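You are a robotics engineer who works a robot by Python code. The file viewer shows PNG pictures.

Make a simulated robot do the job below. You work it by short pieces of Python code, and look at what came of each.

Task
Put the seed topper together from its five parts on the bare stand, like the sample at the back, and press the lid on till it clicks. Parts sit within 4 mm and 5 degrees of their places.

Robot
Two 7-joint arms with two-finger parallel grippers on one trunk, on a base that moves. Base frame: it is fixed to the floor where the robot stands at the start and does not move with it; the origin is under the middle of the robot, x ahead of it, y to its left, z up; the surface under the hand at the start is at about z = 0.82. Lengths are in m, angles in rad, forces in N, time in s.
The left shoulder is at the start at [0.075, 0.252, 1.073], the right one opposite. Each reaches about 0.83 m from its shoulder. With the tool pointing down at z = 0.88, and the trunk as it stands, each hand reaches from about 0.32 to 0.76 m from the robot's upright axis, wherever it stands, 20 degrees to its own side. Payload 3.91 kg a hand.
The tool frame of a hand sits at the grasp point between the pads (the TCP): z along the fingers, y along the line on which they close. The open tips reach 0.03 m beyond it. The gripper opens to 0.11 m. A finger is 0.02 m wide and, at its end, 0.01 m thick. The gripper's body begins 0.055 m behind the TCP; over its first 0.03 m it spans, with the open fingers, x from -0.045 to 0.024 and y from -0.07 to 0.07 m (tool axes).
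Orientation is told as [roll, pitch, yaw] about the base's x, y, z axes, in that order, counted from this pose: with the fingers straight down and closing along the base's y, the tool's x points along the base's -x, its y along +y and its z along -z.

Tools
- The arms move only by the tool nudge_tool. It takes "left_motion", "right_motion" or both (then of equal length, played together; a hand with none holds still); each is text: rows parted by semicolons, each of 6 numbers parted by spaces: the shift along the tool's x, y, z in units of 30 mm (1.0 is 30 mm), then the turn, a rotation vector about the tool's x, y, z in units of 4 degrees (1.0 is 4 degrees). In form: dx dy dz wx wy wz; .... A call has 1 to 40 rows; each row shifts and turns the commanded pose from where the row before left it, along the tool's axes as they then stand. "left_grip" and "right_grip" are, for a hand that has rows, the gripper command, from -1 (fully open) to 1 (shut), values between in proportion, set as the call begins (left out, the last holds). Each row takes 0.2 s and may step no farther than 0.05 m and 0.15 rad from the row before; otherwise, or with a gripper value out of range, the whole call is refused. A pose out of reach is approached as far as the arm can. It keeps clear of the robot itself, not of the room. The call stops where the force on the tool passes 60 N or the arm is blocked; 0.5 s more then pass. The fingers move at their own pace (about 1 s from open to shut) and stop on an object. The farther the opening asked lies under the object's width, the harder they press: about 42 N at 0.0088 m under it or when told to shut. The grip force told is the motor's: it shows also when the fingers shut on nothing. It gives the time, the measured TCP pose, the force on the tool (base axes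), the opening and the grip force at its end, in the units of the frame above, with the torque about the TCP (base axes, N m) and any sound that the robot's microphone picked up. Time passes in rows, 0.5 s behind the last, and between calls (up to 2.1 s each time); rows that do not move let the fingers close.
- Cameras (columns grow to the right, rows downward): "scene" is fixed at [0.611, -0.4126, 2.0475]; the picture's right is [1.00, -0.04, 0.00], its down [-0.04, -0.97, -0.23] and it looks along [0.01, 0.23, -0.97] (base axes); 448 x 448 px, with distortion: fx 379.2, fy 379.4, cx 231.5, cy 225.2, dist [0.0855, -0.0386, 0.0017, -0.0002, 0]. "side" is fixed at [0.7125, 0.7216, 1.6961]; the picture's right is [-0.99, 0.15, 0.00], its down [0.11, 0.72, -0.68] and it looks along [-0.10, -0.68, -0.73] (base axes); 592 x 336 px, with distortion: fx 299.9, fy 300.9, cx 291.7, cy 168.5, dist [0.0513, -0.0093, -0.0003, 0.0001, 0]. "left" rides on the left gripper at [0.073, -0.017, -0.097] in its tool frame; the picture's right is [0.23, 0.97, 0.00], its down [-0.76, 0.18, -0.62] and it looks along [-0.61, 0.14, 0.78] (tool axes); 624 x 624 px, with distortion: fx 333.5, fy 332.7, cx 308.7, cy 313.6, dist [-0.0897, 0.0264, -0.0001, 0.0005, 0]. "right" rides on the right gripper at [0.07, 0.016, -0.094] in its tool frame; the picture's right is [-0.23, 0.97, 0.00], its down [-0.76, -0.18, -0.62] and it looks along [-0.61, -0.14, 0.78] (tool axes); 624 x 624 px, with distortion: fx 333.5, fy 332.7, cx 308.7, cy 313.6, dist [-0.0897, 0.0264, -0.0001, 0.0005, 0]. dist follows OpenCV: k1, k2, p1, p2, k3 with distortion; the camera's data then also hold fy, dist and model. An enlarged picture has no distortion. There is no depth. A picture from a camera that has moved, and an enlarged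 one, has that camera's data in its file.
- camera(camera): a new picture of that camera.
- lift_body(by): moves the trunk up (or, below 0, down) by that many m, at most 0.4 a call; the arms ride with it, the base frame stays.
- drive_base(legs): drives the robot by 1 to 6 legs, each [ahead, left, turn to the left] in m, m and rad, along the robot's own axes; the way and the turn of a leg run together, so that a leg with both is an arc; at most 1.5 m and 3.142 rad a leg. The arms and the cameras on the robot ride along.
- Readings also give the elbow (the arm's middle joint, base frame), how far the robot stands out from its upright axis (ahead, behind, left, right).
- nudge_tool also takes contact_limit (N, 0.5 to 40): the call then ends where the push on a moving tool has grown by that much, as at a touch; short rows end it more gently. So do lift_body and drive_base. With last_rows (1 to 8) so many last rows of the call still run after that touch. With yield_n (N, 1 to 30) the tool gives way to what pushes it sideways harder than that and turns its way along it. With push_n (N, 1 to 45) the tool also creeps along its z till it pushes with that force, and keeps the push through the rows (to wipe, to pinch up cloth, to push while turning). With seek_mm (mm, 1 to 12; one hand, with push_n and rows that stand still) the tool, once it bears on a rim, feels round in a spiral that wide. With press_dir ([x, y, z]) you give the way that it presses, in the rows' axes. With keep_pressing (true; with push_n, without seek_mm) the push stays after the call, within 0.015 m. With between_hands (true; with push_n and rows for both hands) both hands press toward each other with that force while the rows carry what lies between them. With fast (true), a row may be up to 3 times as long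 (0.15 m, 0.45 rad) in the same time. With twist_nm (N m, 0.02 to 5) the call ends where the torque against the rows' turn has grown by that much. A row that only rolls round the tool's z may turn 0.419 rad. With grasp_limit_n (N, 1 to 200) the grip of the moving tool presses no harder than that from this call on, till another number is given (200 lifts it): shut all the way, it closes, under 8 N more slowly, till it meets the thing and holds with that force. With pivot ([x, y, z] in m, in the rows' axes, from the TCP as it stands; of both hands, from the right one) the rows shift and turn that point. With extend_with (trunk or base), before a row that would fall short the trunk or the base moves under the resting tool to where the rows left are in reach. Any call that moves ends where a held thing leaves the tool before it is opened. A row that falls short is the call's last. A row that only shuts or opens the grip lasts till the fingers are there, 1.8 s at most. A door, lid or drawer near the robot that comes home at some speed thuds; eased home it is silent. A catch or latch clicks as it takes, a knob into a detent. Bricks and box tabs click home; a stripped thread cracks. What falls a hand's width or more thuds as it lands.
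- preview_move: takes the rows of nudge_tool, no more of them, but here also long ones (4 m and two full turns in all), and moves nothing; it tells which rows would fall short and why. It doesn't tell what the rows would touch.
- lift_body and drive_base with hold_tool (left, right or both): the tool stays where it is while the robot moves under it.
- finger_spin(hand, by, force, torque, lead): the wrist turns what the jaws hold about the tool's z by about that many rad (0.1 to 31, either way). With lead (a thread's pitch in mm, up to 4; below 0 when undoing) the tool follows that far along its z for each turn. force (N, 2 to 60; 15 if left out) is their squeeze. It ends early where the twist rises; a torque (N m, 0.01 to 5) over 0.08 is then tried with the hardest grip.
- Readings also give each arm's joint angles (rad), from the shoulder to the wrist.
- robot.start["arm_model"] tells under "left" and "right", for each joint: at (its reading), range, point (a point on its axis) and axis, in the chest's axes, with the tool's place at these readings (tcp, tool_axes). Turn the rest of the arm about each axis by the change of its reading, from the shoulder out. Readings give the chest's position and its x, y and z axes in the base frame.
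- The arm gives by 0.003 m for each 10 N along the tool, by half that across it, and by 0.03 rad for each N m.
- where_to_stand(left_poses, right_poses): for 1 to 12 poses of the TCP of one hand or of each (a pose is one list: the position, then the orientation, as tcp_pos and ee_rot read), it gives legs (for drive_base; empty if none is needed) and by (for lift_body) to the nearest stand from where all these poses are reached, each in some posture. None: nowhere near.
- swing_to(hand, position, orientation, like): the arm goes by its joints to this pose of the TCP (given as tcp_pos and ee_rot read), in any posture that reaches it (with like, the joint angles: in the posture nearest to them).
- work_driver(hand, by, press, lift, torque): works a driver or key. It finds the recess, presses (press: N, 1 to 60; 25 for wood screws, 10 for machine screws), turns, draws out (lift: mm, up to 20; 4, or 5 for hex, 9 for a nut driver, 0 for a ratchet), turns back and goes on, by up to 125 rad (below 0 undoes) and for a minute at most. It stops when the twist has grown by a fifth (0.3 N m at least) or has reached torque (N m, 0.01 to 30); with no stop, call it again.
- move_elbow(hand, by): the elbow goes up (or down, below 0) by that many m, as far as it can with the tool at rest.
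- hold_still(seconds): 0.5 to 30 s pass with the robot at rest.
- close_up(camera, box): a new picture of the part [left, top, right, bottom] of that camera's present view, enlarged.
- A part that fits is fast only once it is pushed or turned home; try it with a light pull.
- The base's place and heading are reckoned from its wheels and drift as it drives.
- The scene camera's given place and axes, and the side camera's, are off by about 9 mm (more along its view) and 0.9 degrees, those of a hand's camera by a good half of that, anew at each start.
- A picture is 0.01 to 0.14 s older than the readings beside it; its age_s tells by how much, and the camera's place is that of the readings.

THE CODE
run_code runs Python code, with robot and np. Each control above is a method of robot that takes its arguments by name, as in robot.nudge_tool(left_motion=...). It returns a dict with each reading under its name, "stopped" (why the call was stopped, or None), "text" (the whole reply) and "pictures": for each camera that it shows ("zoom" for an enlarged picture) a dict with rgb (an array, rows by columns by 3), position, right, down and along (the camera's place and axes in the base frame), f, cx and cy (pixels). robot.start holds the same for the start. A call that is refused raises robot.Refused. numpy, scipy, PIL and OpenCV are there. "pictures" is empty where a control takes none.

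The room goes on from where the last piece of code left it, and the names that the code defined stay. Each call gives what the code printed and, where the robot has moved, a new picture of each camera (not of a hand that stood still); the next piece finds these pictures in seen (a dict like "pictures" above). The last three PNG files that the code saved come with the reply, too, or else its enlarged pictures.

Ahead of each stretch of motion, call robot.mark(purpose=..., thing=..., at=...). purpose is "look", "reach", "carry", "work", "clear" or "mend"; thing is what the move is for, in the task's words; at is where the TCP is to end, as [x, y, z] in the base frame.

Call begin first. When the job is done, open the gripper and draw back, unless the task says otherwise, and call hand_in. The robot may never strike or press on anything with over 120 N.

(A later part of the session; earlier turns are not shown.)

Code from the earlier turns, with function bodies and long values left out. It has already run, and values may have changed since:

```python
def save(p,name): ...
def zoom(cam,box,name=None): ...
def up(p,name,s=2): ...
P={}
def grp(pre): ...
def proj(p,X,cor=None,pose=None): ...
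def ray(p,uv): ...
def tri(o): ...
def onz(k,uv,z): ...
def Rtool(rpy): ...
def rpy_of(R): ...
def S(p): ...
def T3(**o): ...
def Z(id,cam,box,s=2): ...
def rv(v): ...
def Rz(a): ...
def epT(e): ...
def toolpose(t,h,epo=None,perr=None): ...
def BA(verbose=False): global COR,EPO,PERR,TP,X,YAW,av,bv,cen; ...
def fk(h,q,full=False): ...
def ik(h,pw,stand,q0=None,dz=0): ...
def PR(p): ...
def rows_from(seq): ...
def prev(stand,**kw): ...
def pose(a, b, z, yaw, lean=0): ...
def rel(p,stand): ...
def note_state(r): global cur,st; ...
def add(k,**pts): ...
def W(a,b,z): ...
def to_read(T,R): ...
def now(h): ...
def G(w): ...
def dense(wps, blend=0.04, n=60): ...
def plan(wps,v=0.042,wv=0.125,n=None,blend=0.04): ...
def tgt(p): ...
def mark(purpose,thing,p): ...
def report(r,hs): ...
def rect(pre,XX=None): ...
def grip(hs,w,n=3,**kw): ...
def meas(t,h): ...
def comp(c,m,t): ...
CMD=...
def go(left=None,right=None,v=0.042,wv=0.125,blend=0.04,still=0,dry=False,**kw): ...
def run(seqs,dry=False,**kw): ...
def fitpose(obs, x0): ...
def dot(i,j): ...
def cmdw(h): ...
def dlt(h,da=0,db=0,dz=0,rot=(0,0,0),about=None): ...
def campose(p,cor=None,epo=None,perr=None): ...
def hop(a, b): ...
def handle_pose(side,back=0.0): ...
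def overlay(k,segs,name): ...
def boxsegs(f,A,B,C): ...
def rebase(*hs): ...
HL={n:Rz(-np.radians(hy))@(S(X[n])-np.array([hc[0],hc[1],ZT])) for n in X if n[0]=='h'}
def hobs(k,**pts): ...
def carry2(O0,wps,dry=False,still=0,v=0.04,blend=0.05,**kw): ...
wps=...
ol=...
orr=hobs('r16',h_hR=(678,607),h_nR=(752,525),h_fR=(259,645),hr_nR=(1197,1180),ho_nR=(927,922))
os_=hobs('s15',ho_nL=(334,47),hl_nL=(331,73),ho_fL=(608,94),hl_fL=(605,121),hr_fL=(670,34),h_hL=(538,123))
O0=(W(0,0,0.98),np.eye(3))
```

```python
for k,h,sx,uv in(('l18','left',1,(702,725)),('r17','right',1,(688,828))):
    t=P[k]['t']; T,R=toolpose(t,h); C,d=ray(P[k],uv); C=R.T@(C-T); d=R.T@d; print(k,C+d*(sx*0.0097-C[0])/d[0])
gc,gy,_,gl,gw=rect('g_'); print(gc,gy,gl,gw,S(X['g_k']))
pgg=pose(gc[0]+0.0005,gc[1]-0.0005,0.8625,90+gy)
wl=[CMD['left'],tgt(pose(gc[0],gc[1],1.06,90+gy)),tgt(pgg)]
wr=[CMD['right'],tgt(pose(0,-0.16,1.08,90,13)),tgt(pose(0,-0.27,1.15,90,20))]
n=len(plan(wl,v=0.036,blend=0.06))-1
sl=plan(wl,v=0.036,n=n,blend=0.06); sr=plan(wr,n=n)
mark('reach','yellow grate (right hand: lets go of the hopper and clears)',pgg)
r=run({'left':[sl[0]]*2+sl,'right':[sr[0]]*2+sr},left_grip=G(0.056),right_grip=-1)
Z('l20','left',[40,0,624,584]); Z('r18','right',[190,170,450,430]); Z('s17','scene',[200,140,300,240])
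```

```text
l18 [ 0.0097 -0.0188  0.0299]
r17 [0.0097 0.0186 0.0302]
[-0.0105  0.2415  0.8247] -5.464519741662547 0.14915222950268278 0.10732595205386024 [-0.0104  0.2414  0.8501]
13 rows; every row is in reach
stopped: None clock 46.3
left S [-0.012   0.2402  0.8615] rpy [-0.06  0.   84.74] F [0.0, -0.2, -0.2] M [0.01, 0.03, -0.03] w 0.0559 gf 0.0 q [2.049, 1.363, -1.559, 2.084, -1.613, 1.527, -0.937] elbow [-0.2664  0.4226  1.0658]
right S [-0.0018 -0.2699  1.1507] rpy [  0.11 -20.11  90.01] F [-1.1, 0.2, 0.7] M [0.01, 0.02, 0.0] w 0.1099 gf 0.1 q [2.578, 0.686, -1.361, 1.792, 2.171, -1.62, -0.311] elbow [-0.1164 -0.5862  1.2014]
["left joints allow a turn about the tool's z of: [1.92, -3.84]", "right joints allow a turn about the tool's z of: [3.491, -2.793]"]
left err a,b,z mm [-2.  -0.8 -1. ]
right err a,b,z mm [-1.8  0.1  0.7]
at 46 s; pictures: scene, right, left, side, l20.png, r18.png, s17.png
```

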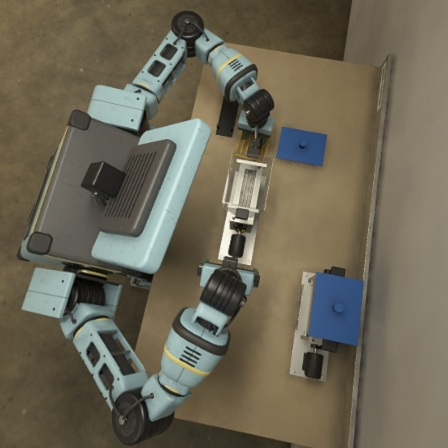

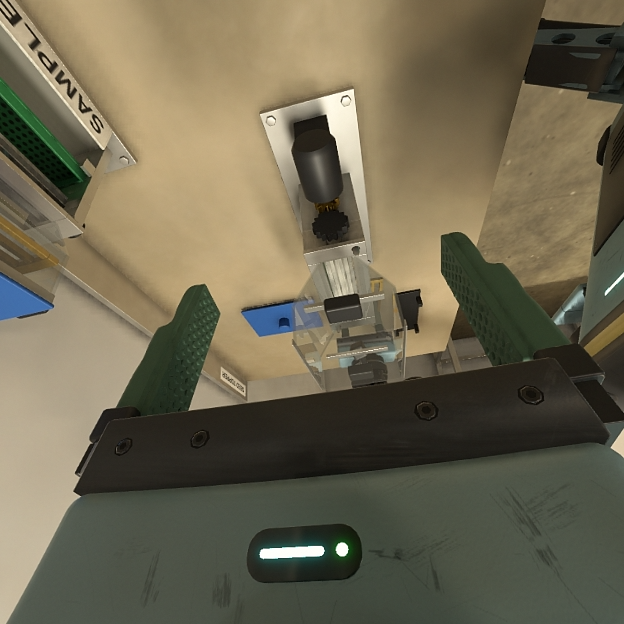

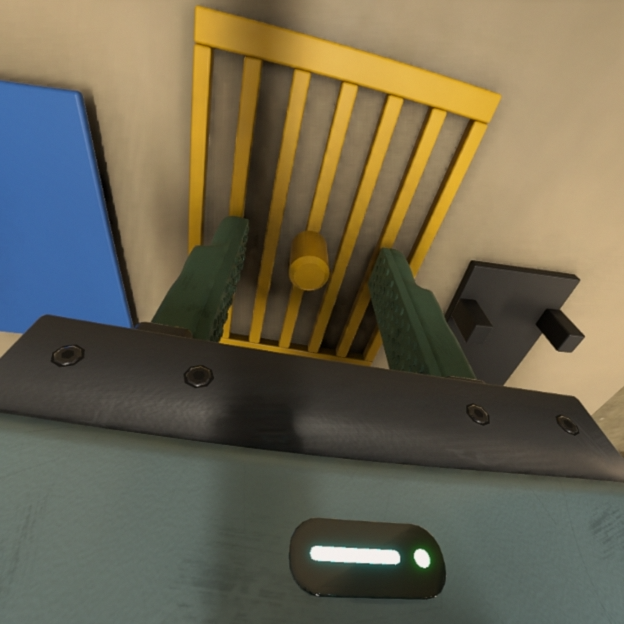

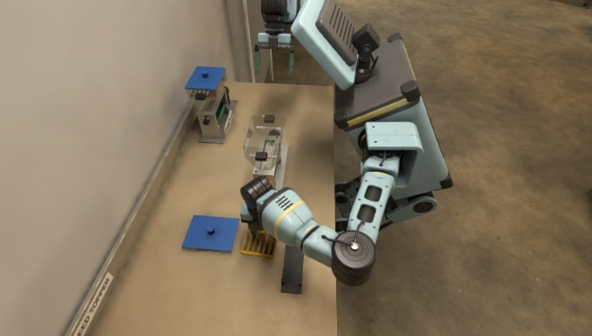

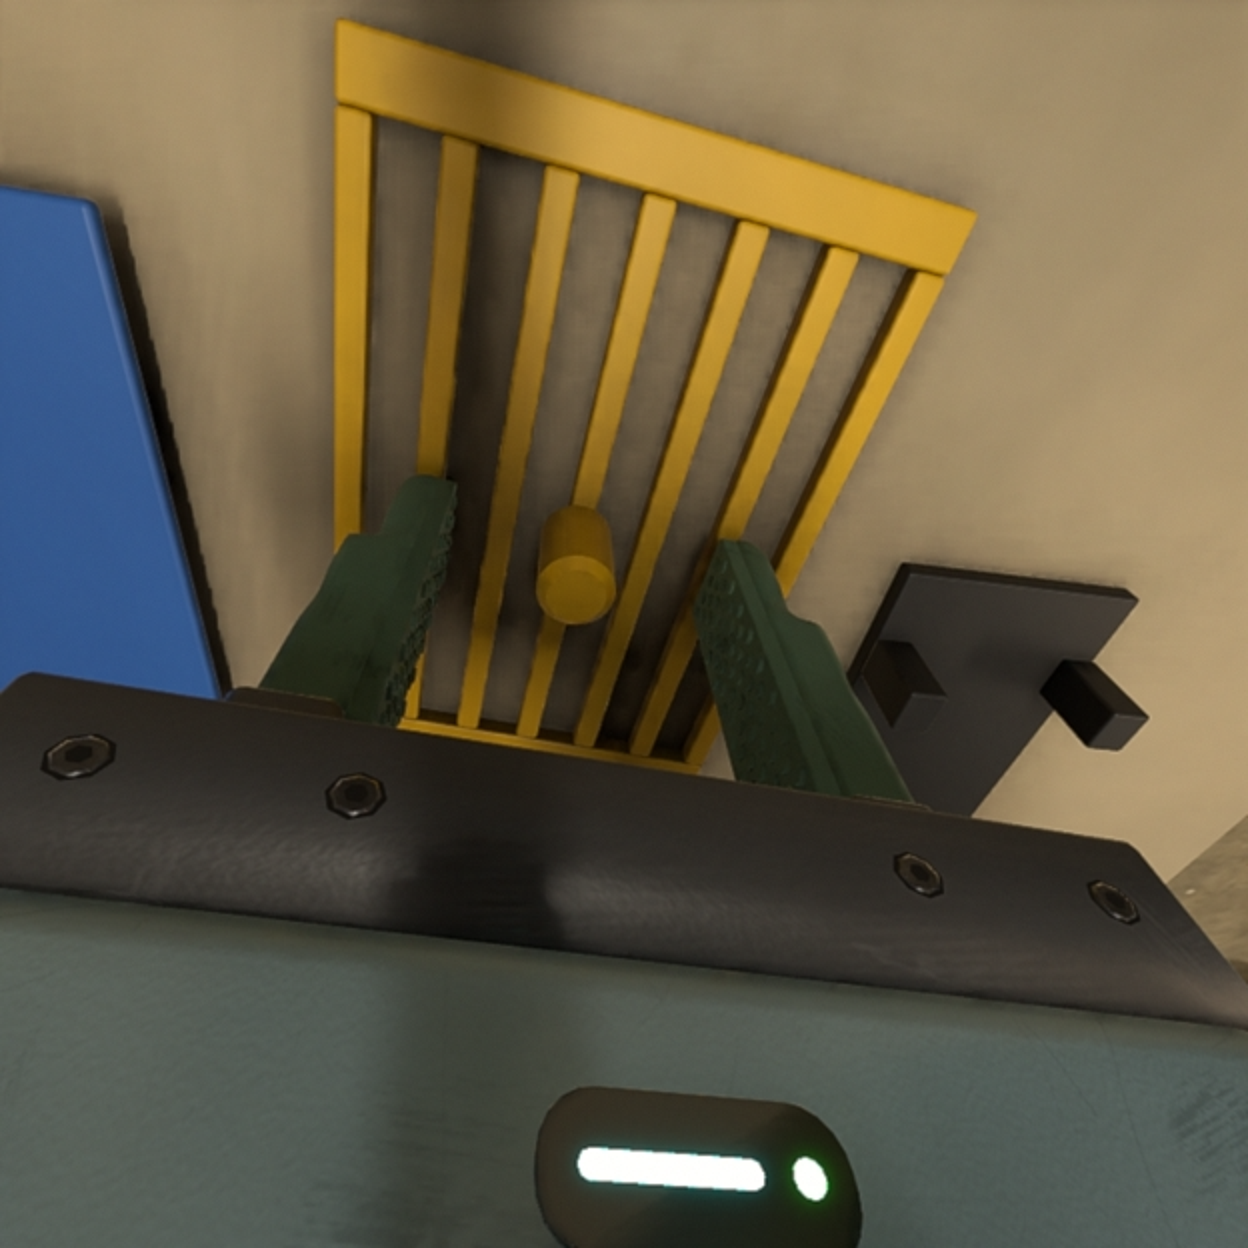

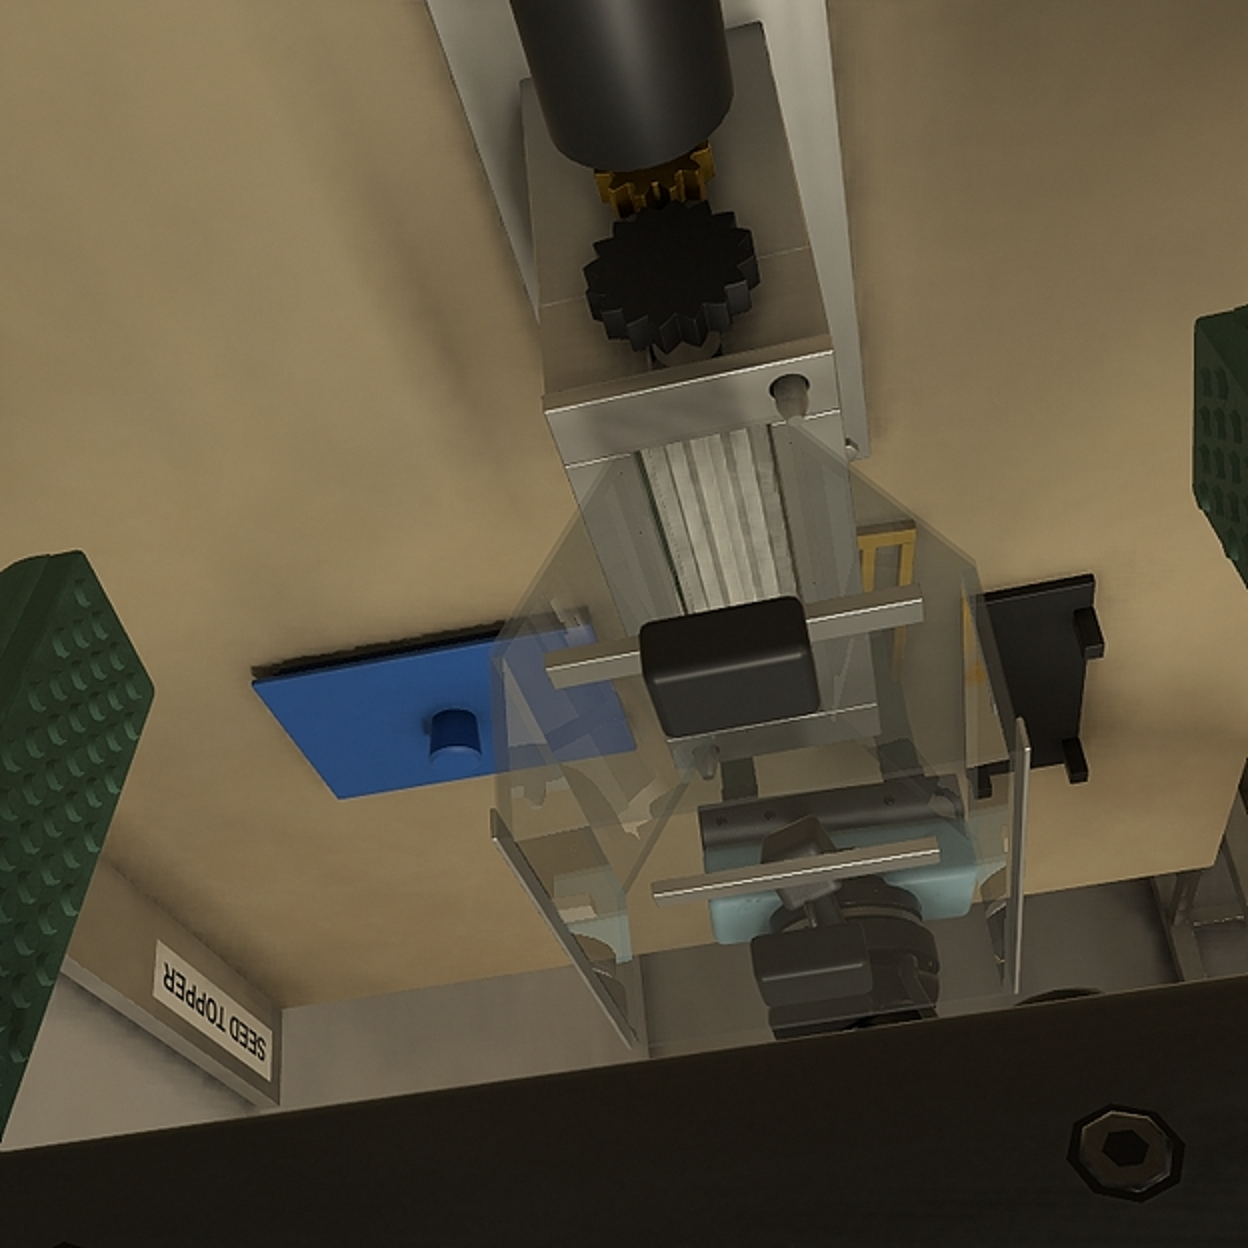

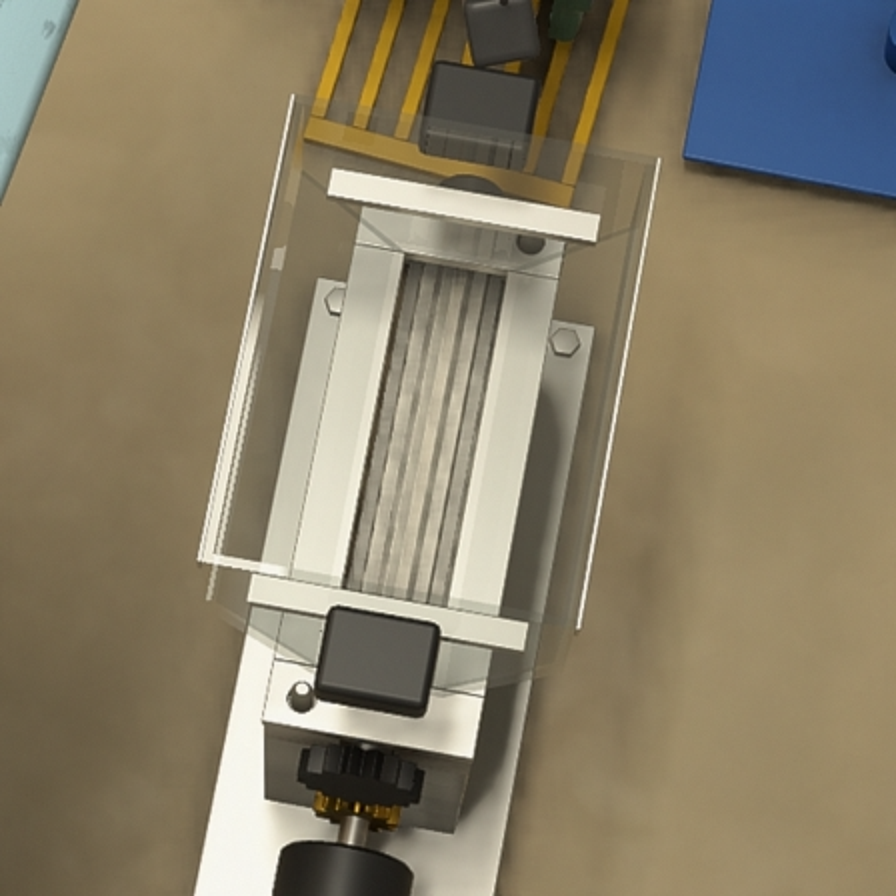

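```python
os_=hobs('s17',ho_nL=(332,169),hl_nL=(328,195),ho_fL=(600,215),hl_fL=(596,242),hr_fL=(659,158),hr_nL=(293,95),hr_nR=(199,560),hr_fR=(579,630),hl_nR=(251,574),hl_fR=(528,623),ho_nR=(247,601),ho_fR=(524,651),h_nR=(262,719),h_fR=(474,758))
orr=hobs('r18',h_nR=(833,352),h_fR=(545,413),hr_nR=(1028,749),hr_fR=(492,838),ho_nR=(922,602),ho_fR=(547,671),hl_nL=(938,851),hl_fL=(653,897))
xh=fitpose(os_+orr,(0,0,0.954))
r=grip(['left'],0,n=1,grasp_limit_n=25)
if 0.012<r['left_width']<0.019:
    mark('carry','yellow grate',pose(0,-0.001,1.063,90))
    r=go(left=[pose(-0.008,0.235,1.125,87),pose(0,0.005,1.14,90),pose(0,-0.0012,1.117,90)],blend=0.05,still=1)
    Z('l21','left',[40,0,624,584]); Z('r19','right',[240,220,440,420]); Z('s18','scene',[200,140,300,240])
```

```text
fit [-0.0004 -0.0008  0.9547] [0.02 0.14 0.14] res [ 0.3 -0.2 -0.9 -1.1  0.5  0.4 -0.2 -1.   1.   0.4  0.3 -1.  -0.3  0.5  0.1 -0.9  1.1 -0.6  0.   0.4 -0.1  0.4 -0.3  0.4 -0.5  1.1 -1.9  0.3  0.  -0.4 -0.1
  0.7 -0.6  0.8  1.5  1.5 -0.9 -2.3 -1.4 -1.3  0.4  0.3  0.4  0.1]
stopped: None clock 48.4
left S [-0.0119  0.2402  0.8613] rpy [-0.17  0.   84.74] F [0.5, 0.0, 0.5] M [0.0, -0.01, 0.0] w 0.0147 gf 24.4 q [2.049, 1.365, -1.559, 2.084, -1.614, 1.525, -0.937] elbow [-0.2664  0.4226  1.0658]
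["left joints allow a turn about the tool's z of: [1.92, -3.84]"]
15 rows; every row is in reach
stopped: None clock 51.6
left S [-0.0004 -0.0011  1.116 ] rpy [-0.   -0.11 90.29] F [-0.4, -0.1, -0.5] M [0.02, 0.0, 0.01] w 0.0147 gf 24.5 q [2.697, 0.628, -1.569, 1.822, -1.03, 1.777, -0.311] elbow [-0.1211  0.2753  1.2283]
["left joints allow a turn about the tool's z of: [2.793, -3.316]"]
left err a,b,z mm [-0.4  0.1 -1. ]
at 52 s; pictures: scene, left, side, l21.png, r19.png, s18.png
```

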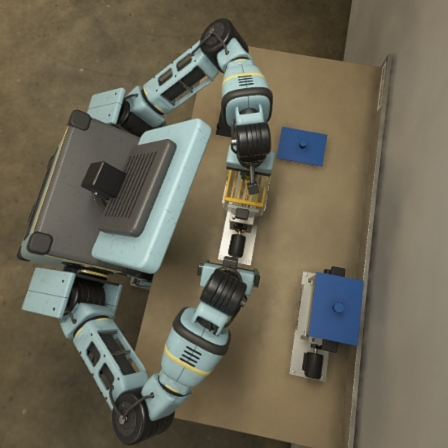

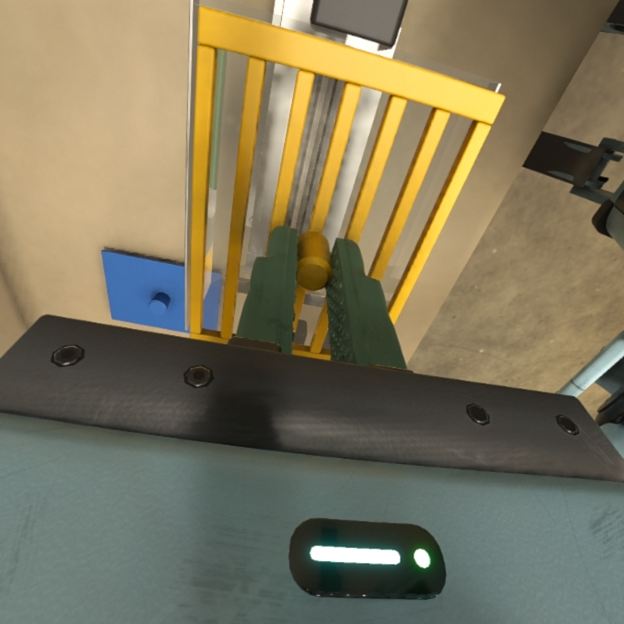

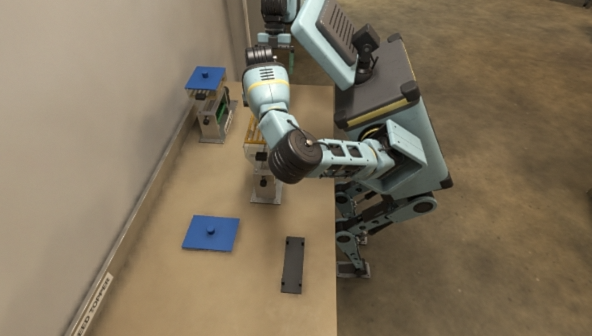

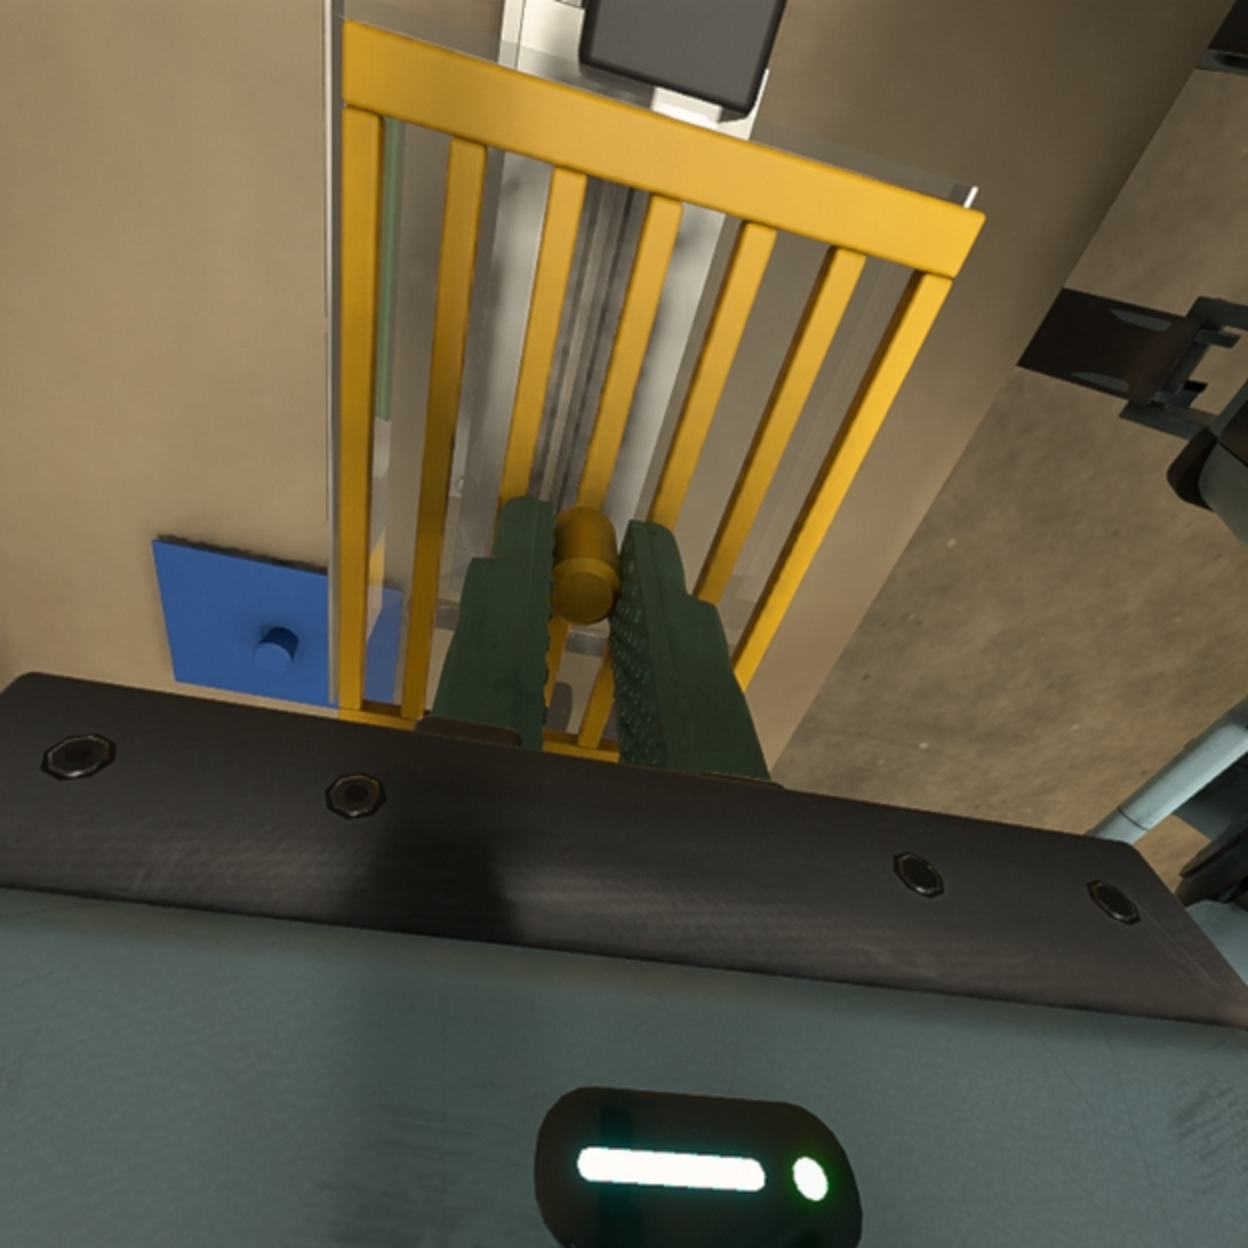

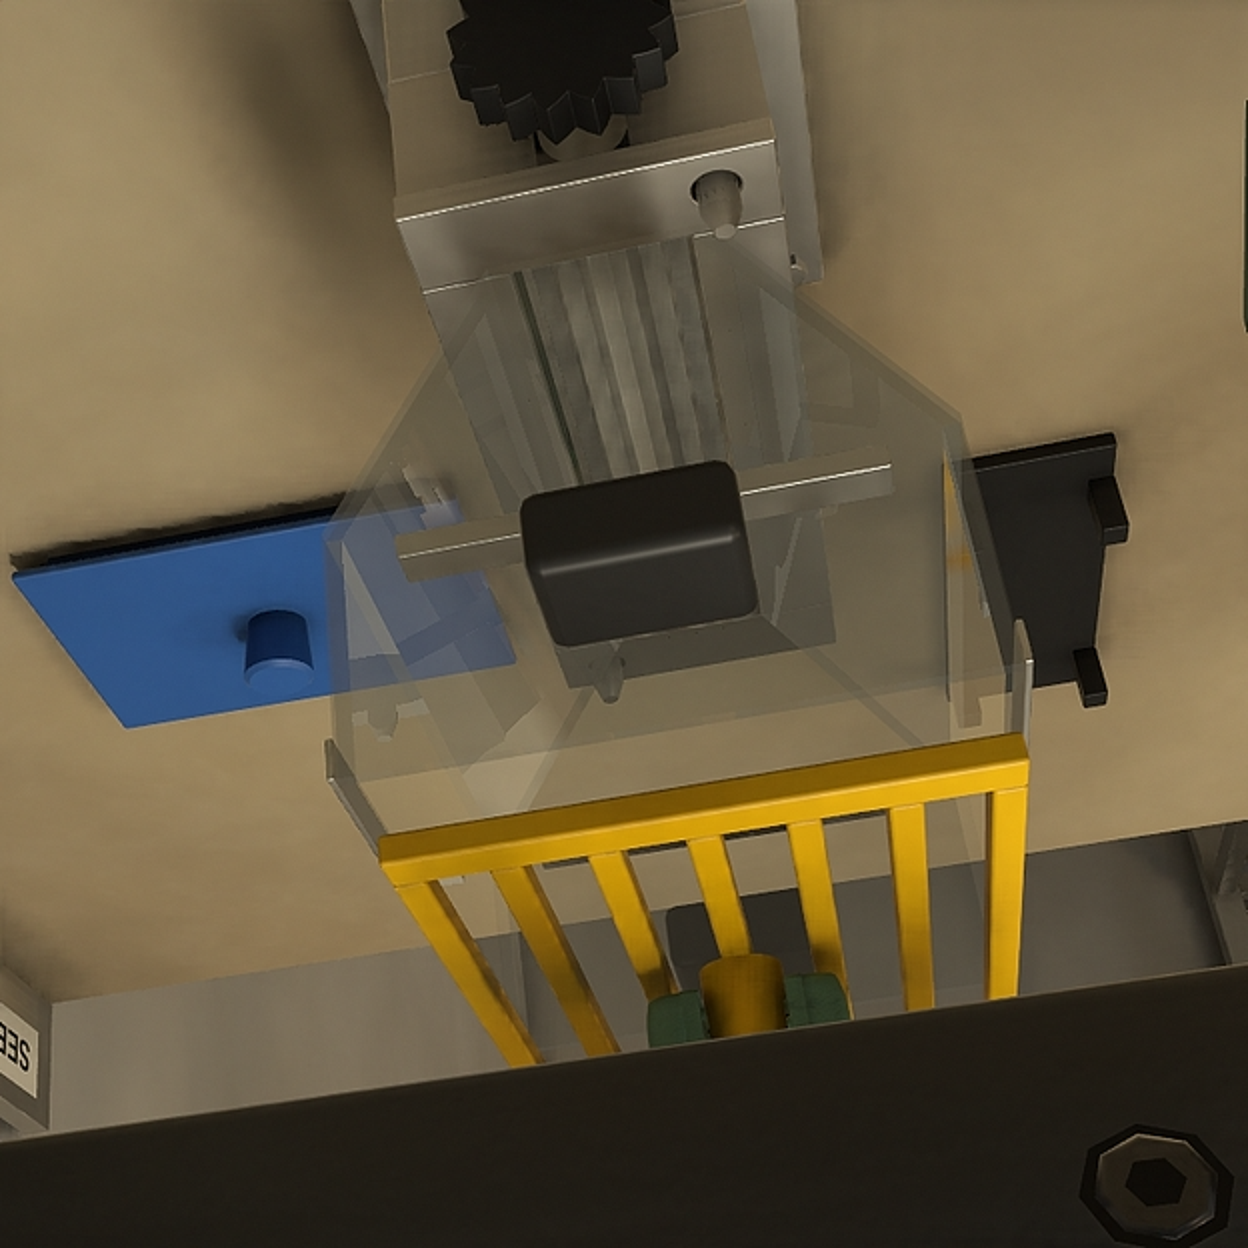

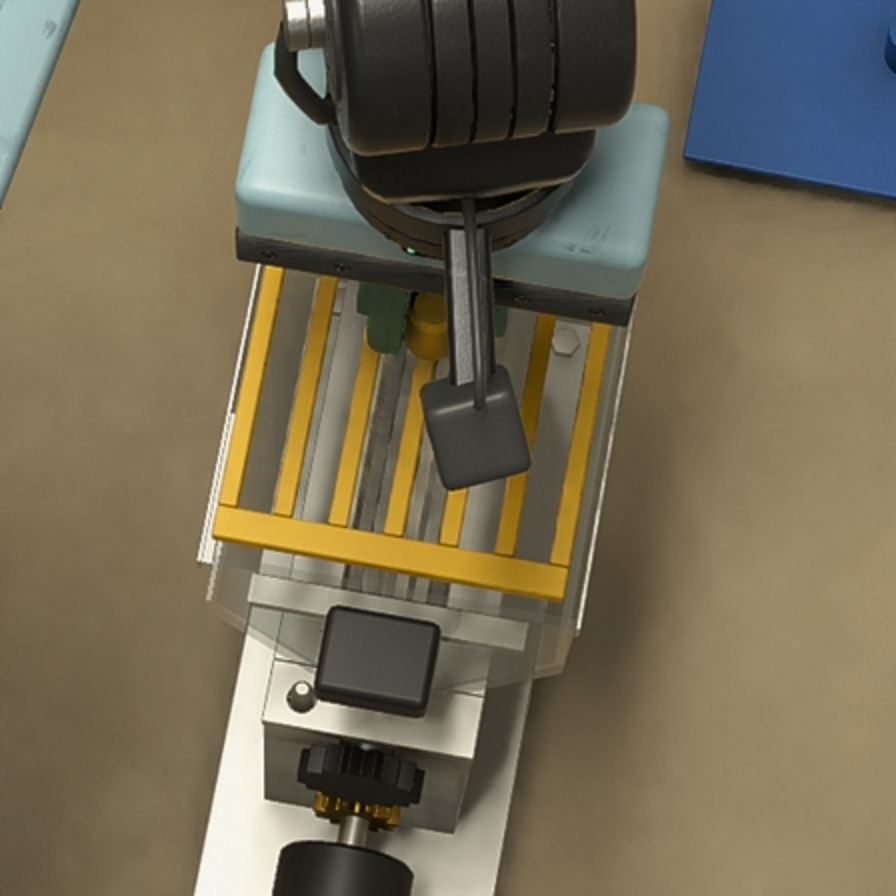

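```python
GL={n:Rz(-np.radians(gy))@(S(X[n])-gc) for n in X if n[0]=='g'}
def gobs(k,**pts): return [(k,GL[n],uv) for n,uv in pts.items()]
o=gobs('l21',g_fR=(344,18),g_nR=(986,215),g_k=(583,597))+gobs('r19',g_fR=(379,859),g_nR=(1029,759))+gobs('s18',g_nR=(213,533),g_fR=(561,596))
xg=fitpose(o,(0,0,1.08))
def hw(n): return W(*(xh[:3]+rv(xh[3:])@HL[n]))
print(proj(P['l21'],hw('hr_nR'))-(976,188),proj(P['r19'],hw('hr_nR'))-(1031,660),proj(P['r19'],hw('hr_fR'))-(326,779), S(hw('hl_nR')),S(hw('hr_nR')))
Z('d19','side',[210,110,309,166])
print(proj(P['d19'],W(*(xg[:3]+rv(xg[3:])@GL['g_fL']))),proj(P['d19'],hw('hr_fL')))
```

```text
fit [-0.0007 -0.0008  1.0782] [-0.79  0.07 -0.28] res [ 6.2  0.4  4.   3.   1.1 -0.4 -1.7  2.5 -7.  -0.1  1.8  1.1  2.9  3.2]
[10.6206  0.224 ] [-1.681   2.3892] [3.3293 0.8953] [-0.0448 -0.0673  1.0207] [-0.0588 -0.0798  1.0649]
[406.5939 388.6859] [389.9158 435.1907]
at 52 s; pictures: d19.png
```

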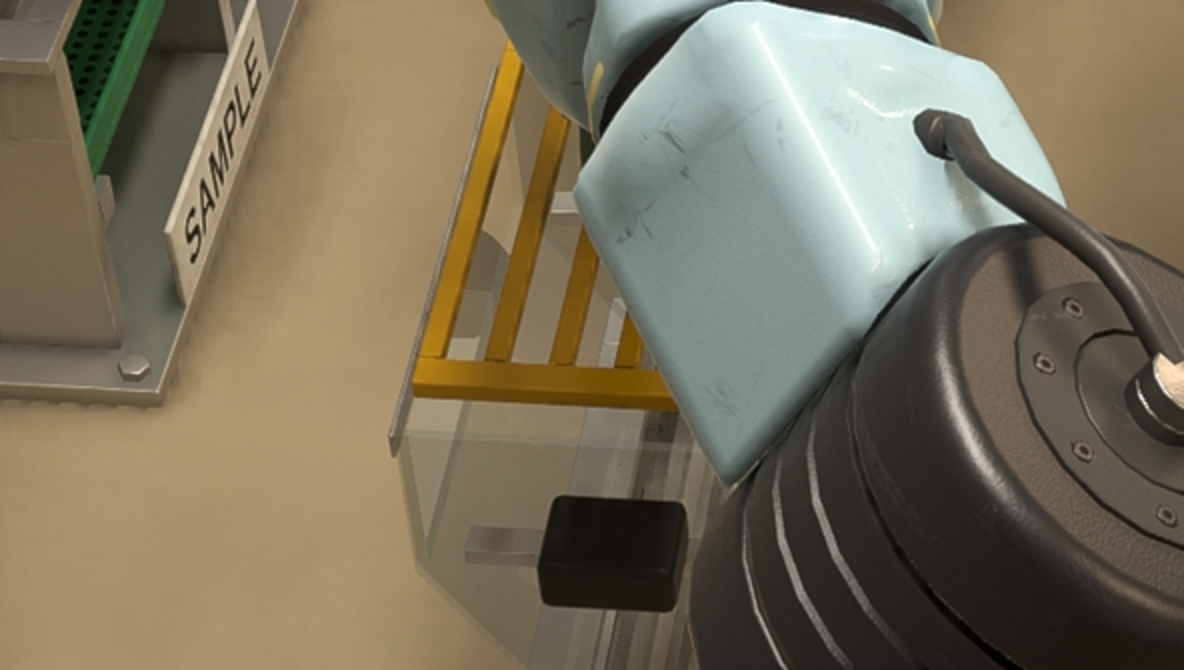

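```python
o2=gobs('r19',g_fR=(379,859),g_nR=(1029,759))+gobs('s18',g_nR=(213,533),g_fR=(561,596))+gobs('d19',g_fL=(412,387))
xg=fitpose(o2,(0,0,1.08))
xl=fitpose(gobs('l21',g_fR=(344,18),g_nR=(986,215),g_k=(583,597))+[('l21',GL['g_fL']+np.array([0,-0.0115,0]),(339,709))],(0,0,1.08))
print(S(onz('l21',(976,188),1.0649))-S(hw('hr_nR')), S(onz('l21',(152,541),X['l_fR'][2]))-S(X['l_fR']), S(onz('l21',(326,20),1.0649)),S(onz('l21',(331,690),1.0649)),S(hw('hr_fR')),S(hw('hr_fL')))
```

```text
fit [-0.0018 -0.0005  1.079 ] [-0.08  0.55  0.09] res [ 3.   0.  -2.2  0.7 -0.6  0.7  0.8  1.4 -0.1  0. ]
fit [-0.0003 -0.0009  1.0802] [ 0.86 -0.16  0.09] res [ 0.5  1.1  0.1 -1.5  1.1  1.3 -2.5 -1.5]
[0.002  0.0004 0.    ] [ 0.     -0.0014  0.    ] [ 0.06   -0.0752  1.0649] [0.0594 0.0714 1.0649] [ 0.0591 -0.0794  1.0645] [0.0586 0.078  1.0645]
at 52 s; pictures: none, as the robot has not moved
```

```python
p1=dlt('left',0.0015,0,-0.006); p2=dlt('left',0.0015,0,-0.0545)
mark('carry','yellow grate',p2)
r=go(left=[p1,p2],v=0.015,blend=0.003,contact_limit=5)
Z('l22','left',[40,0,624,584]); Z('r20','right',[240,220,440,420]); Z('d20','side',[210,115,309,171])
```

```text
6 rows; every row is in reach
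stopped: None clock 54.3
left S [-0.0001 -0.0012  1.0626] rpy [ 0.    0.   90.29] F [0.6, -0.7, 2.6] M [-0.01, 0.04, 0.03] w 0.0147 gf 24.4 q [2.608, 0.658, -1.599, 1.922, -1.117, 1.689, -0.276] elbow [-0.1136  0.2853  1.2036]
["left joints allow a turn about the tool's z of: [2.793, -3.316]"]
left err a,b,z mm [-1.6 -0.1  0.1]
at 54 s; pictures: scene, left, side, l22.png, r20.png, d20.png
```

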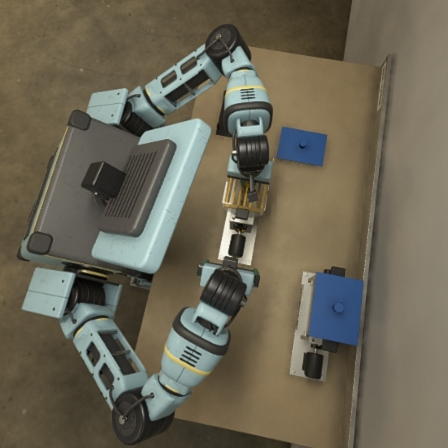

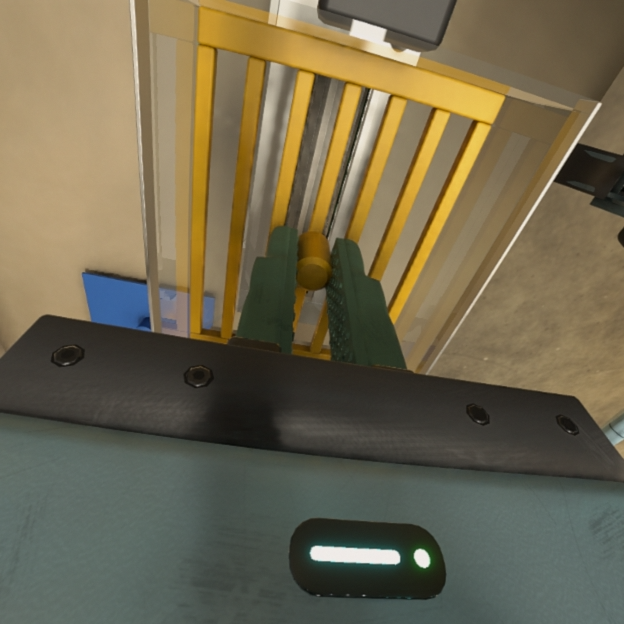

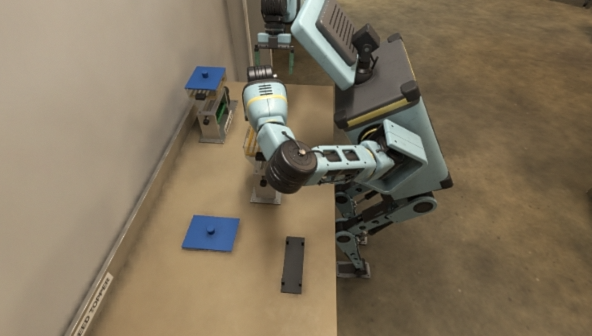

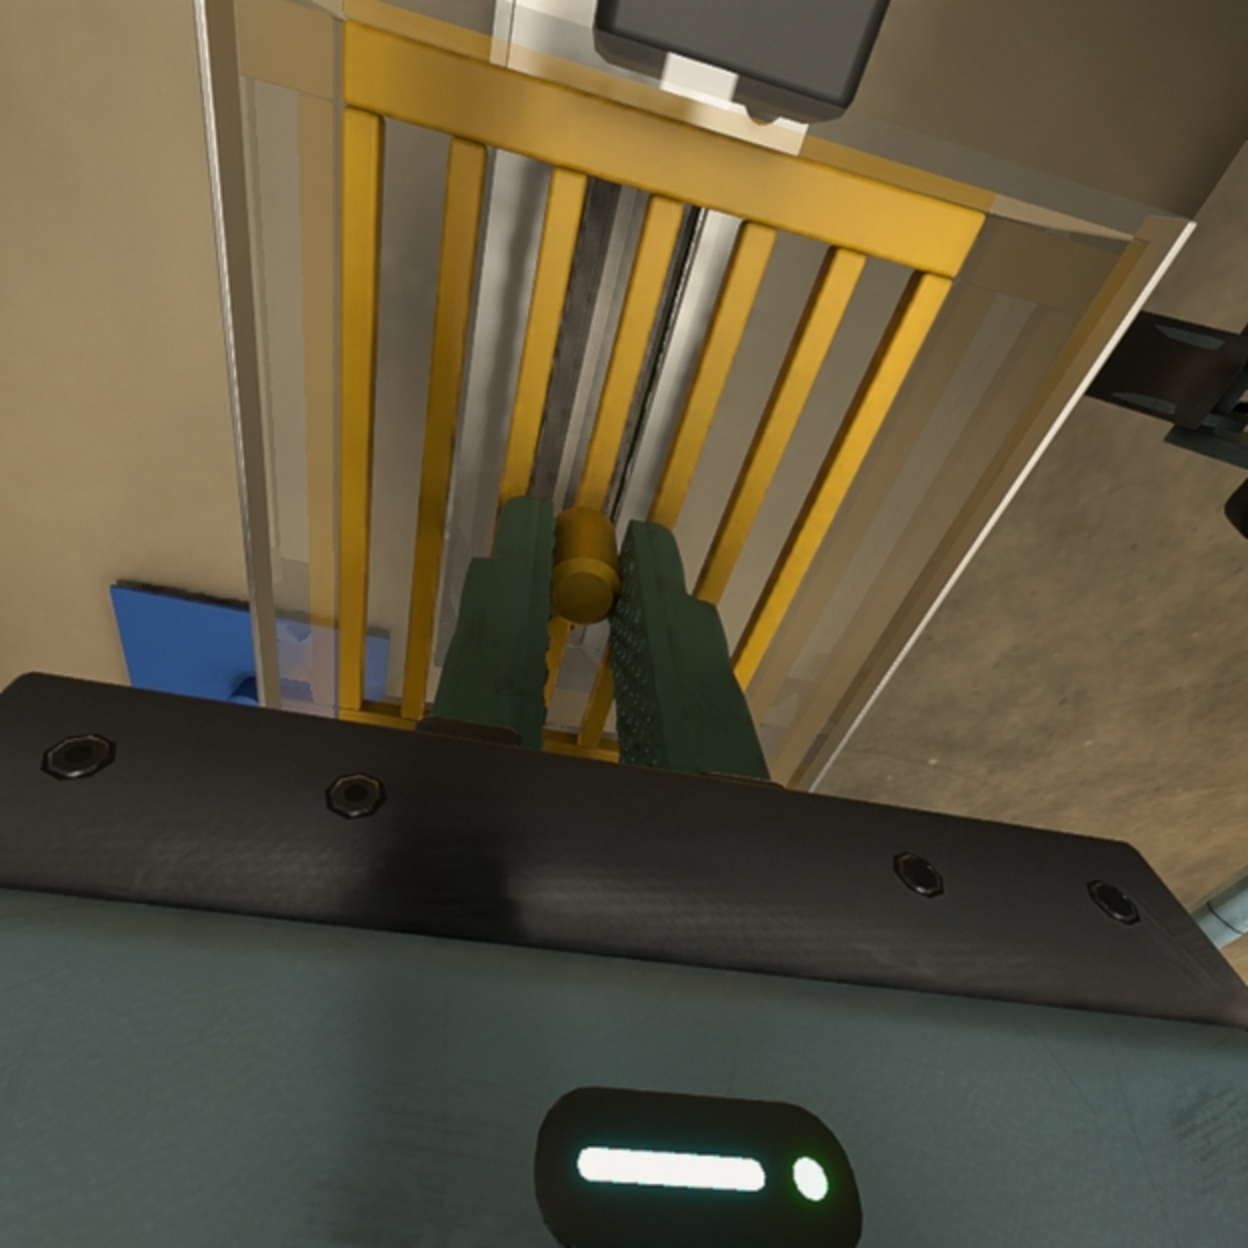

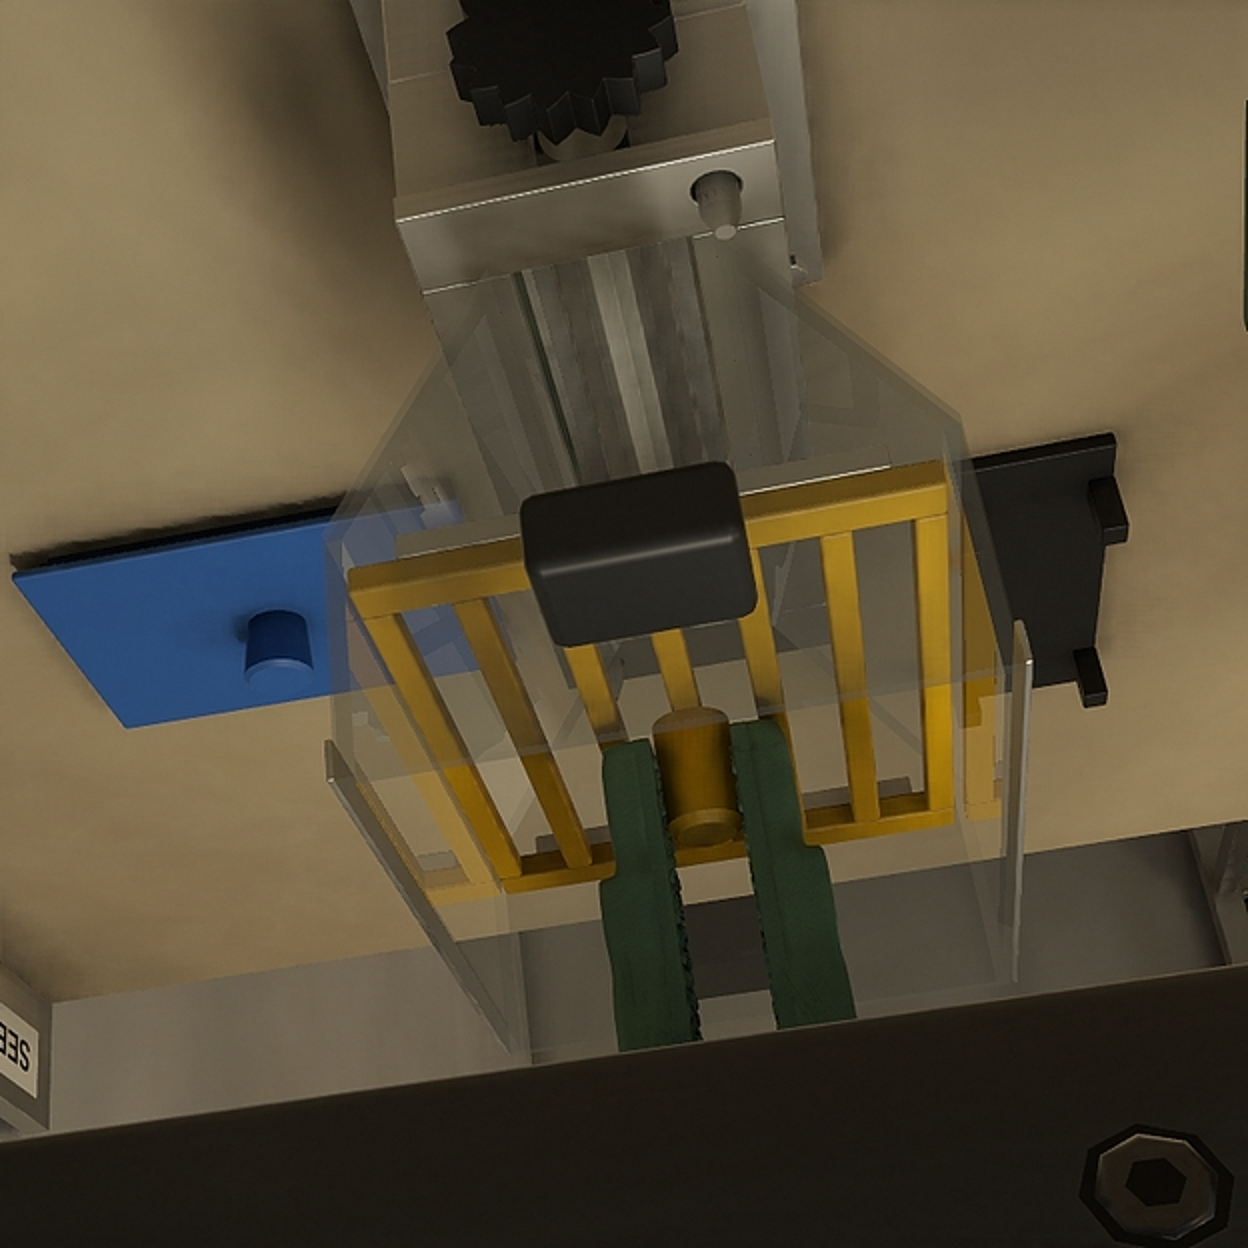

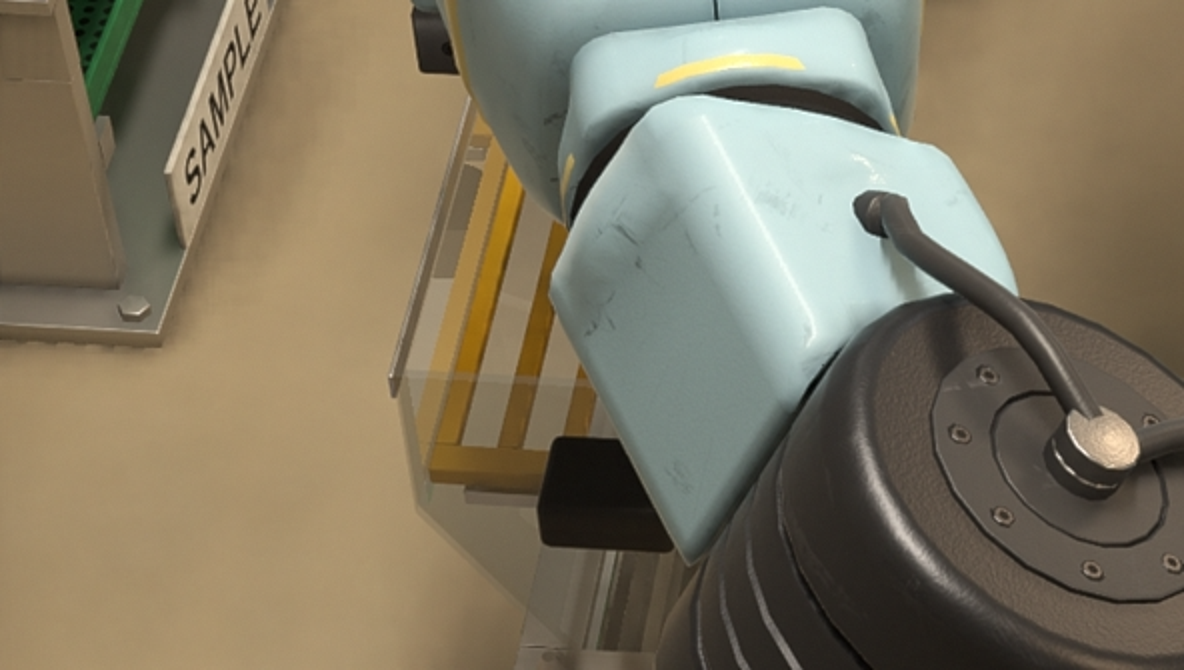

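```python
lc,ly,ly2,ll,lw=rect('l_'); ly=(ly+ly2)/2; print(lc,ly,ll,lw,S(X['l_k']))
pgl=pose(lc[0]+0.0005,lc[1],0.8632,90+ly)
wl=[CMD['left'],tgt(dlt('left',0,0,0.075)),tgt(pose(0.075,0.12,1.125,90)),tgt(pose(lc[0],lc[1],1.02,90+ly)),tgt(pgl)]
sl=plan(wl,v=0.04,blend=0.04)
mark('reach','lid (after letting go of the grate)',pgl)
r=run({'left':[sl[0]]*2+sl},left_grip=G(0.052))
Z('l23','left',[40,0,624,584]); Z('r21','right',[240,220,440,420]); Z('s19','scene',[200,140,300,240])
```

```text
[0.1579 0.2488 0.8301] -0.7665097370255898 0.12124989093595745 0.16132847603138162 [0.1577 0.2487 0.8551]
18 rows; every row is in reach
stopped: None clock 58.8
left S [0.1578 0.2477 0.8631] rpy [ 0.    0.23 89.26] F [0.1, 0.8, -0.6] M [0.03, 0.02, 0.0] w 0.0519 gf 0.1 q [2.197, 0.918, -1.759, 1.349, -1.494, 1.454, -1.157] elbow [-0.1374  0.3502  1.0847]
["left joints allow a turn about the tool's z of: [1.745, -4.189]"]
left err a,b,z mm [-0.6 -1.2 -0.1]
at 59 s; pictures: scene, left, side, l23.png, r21.png, s19.png
```

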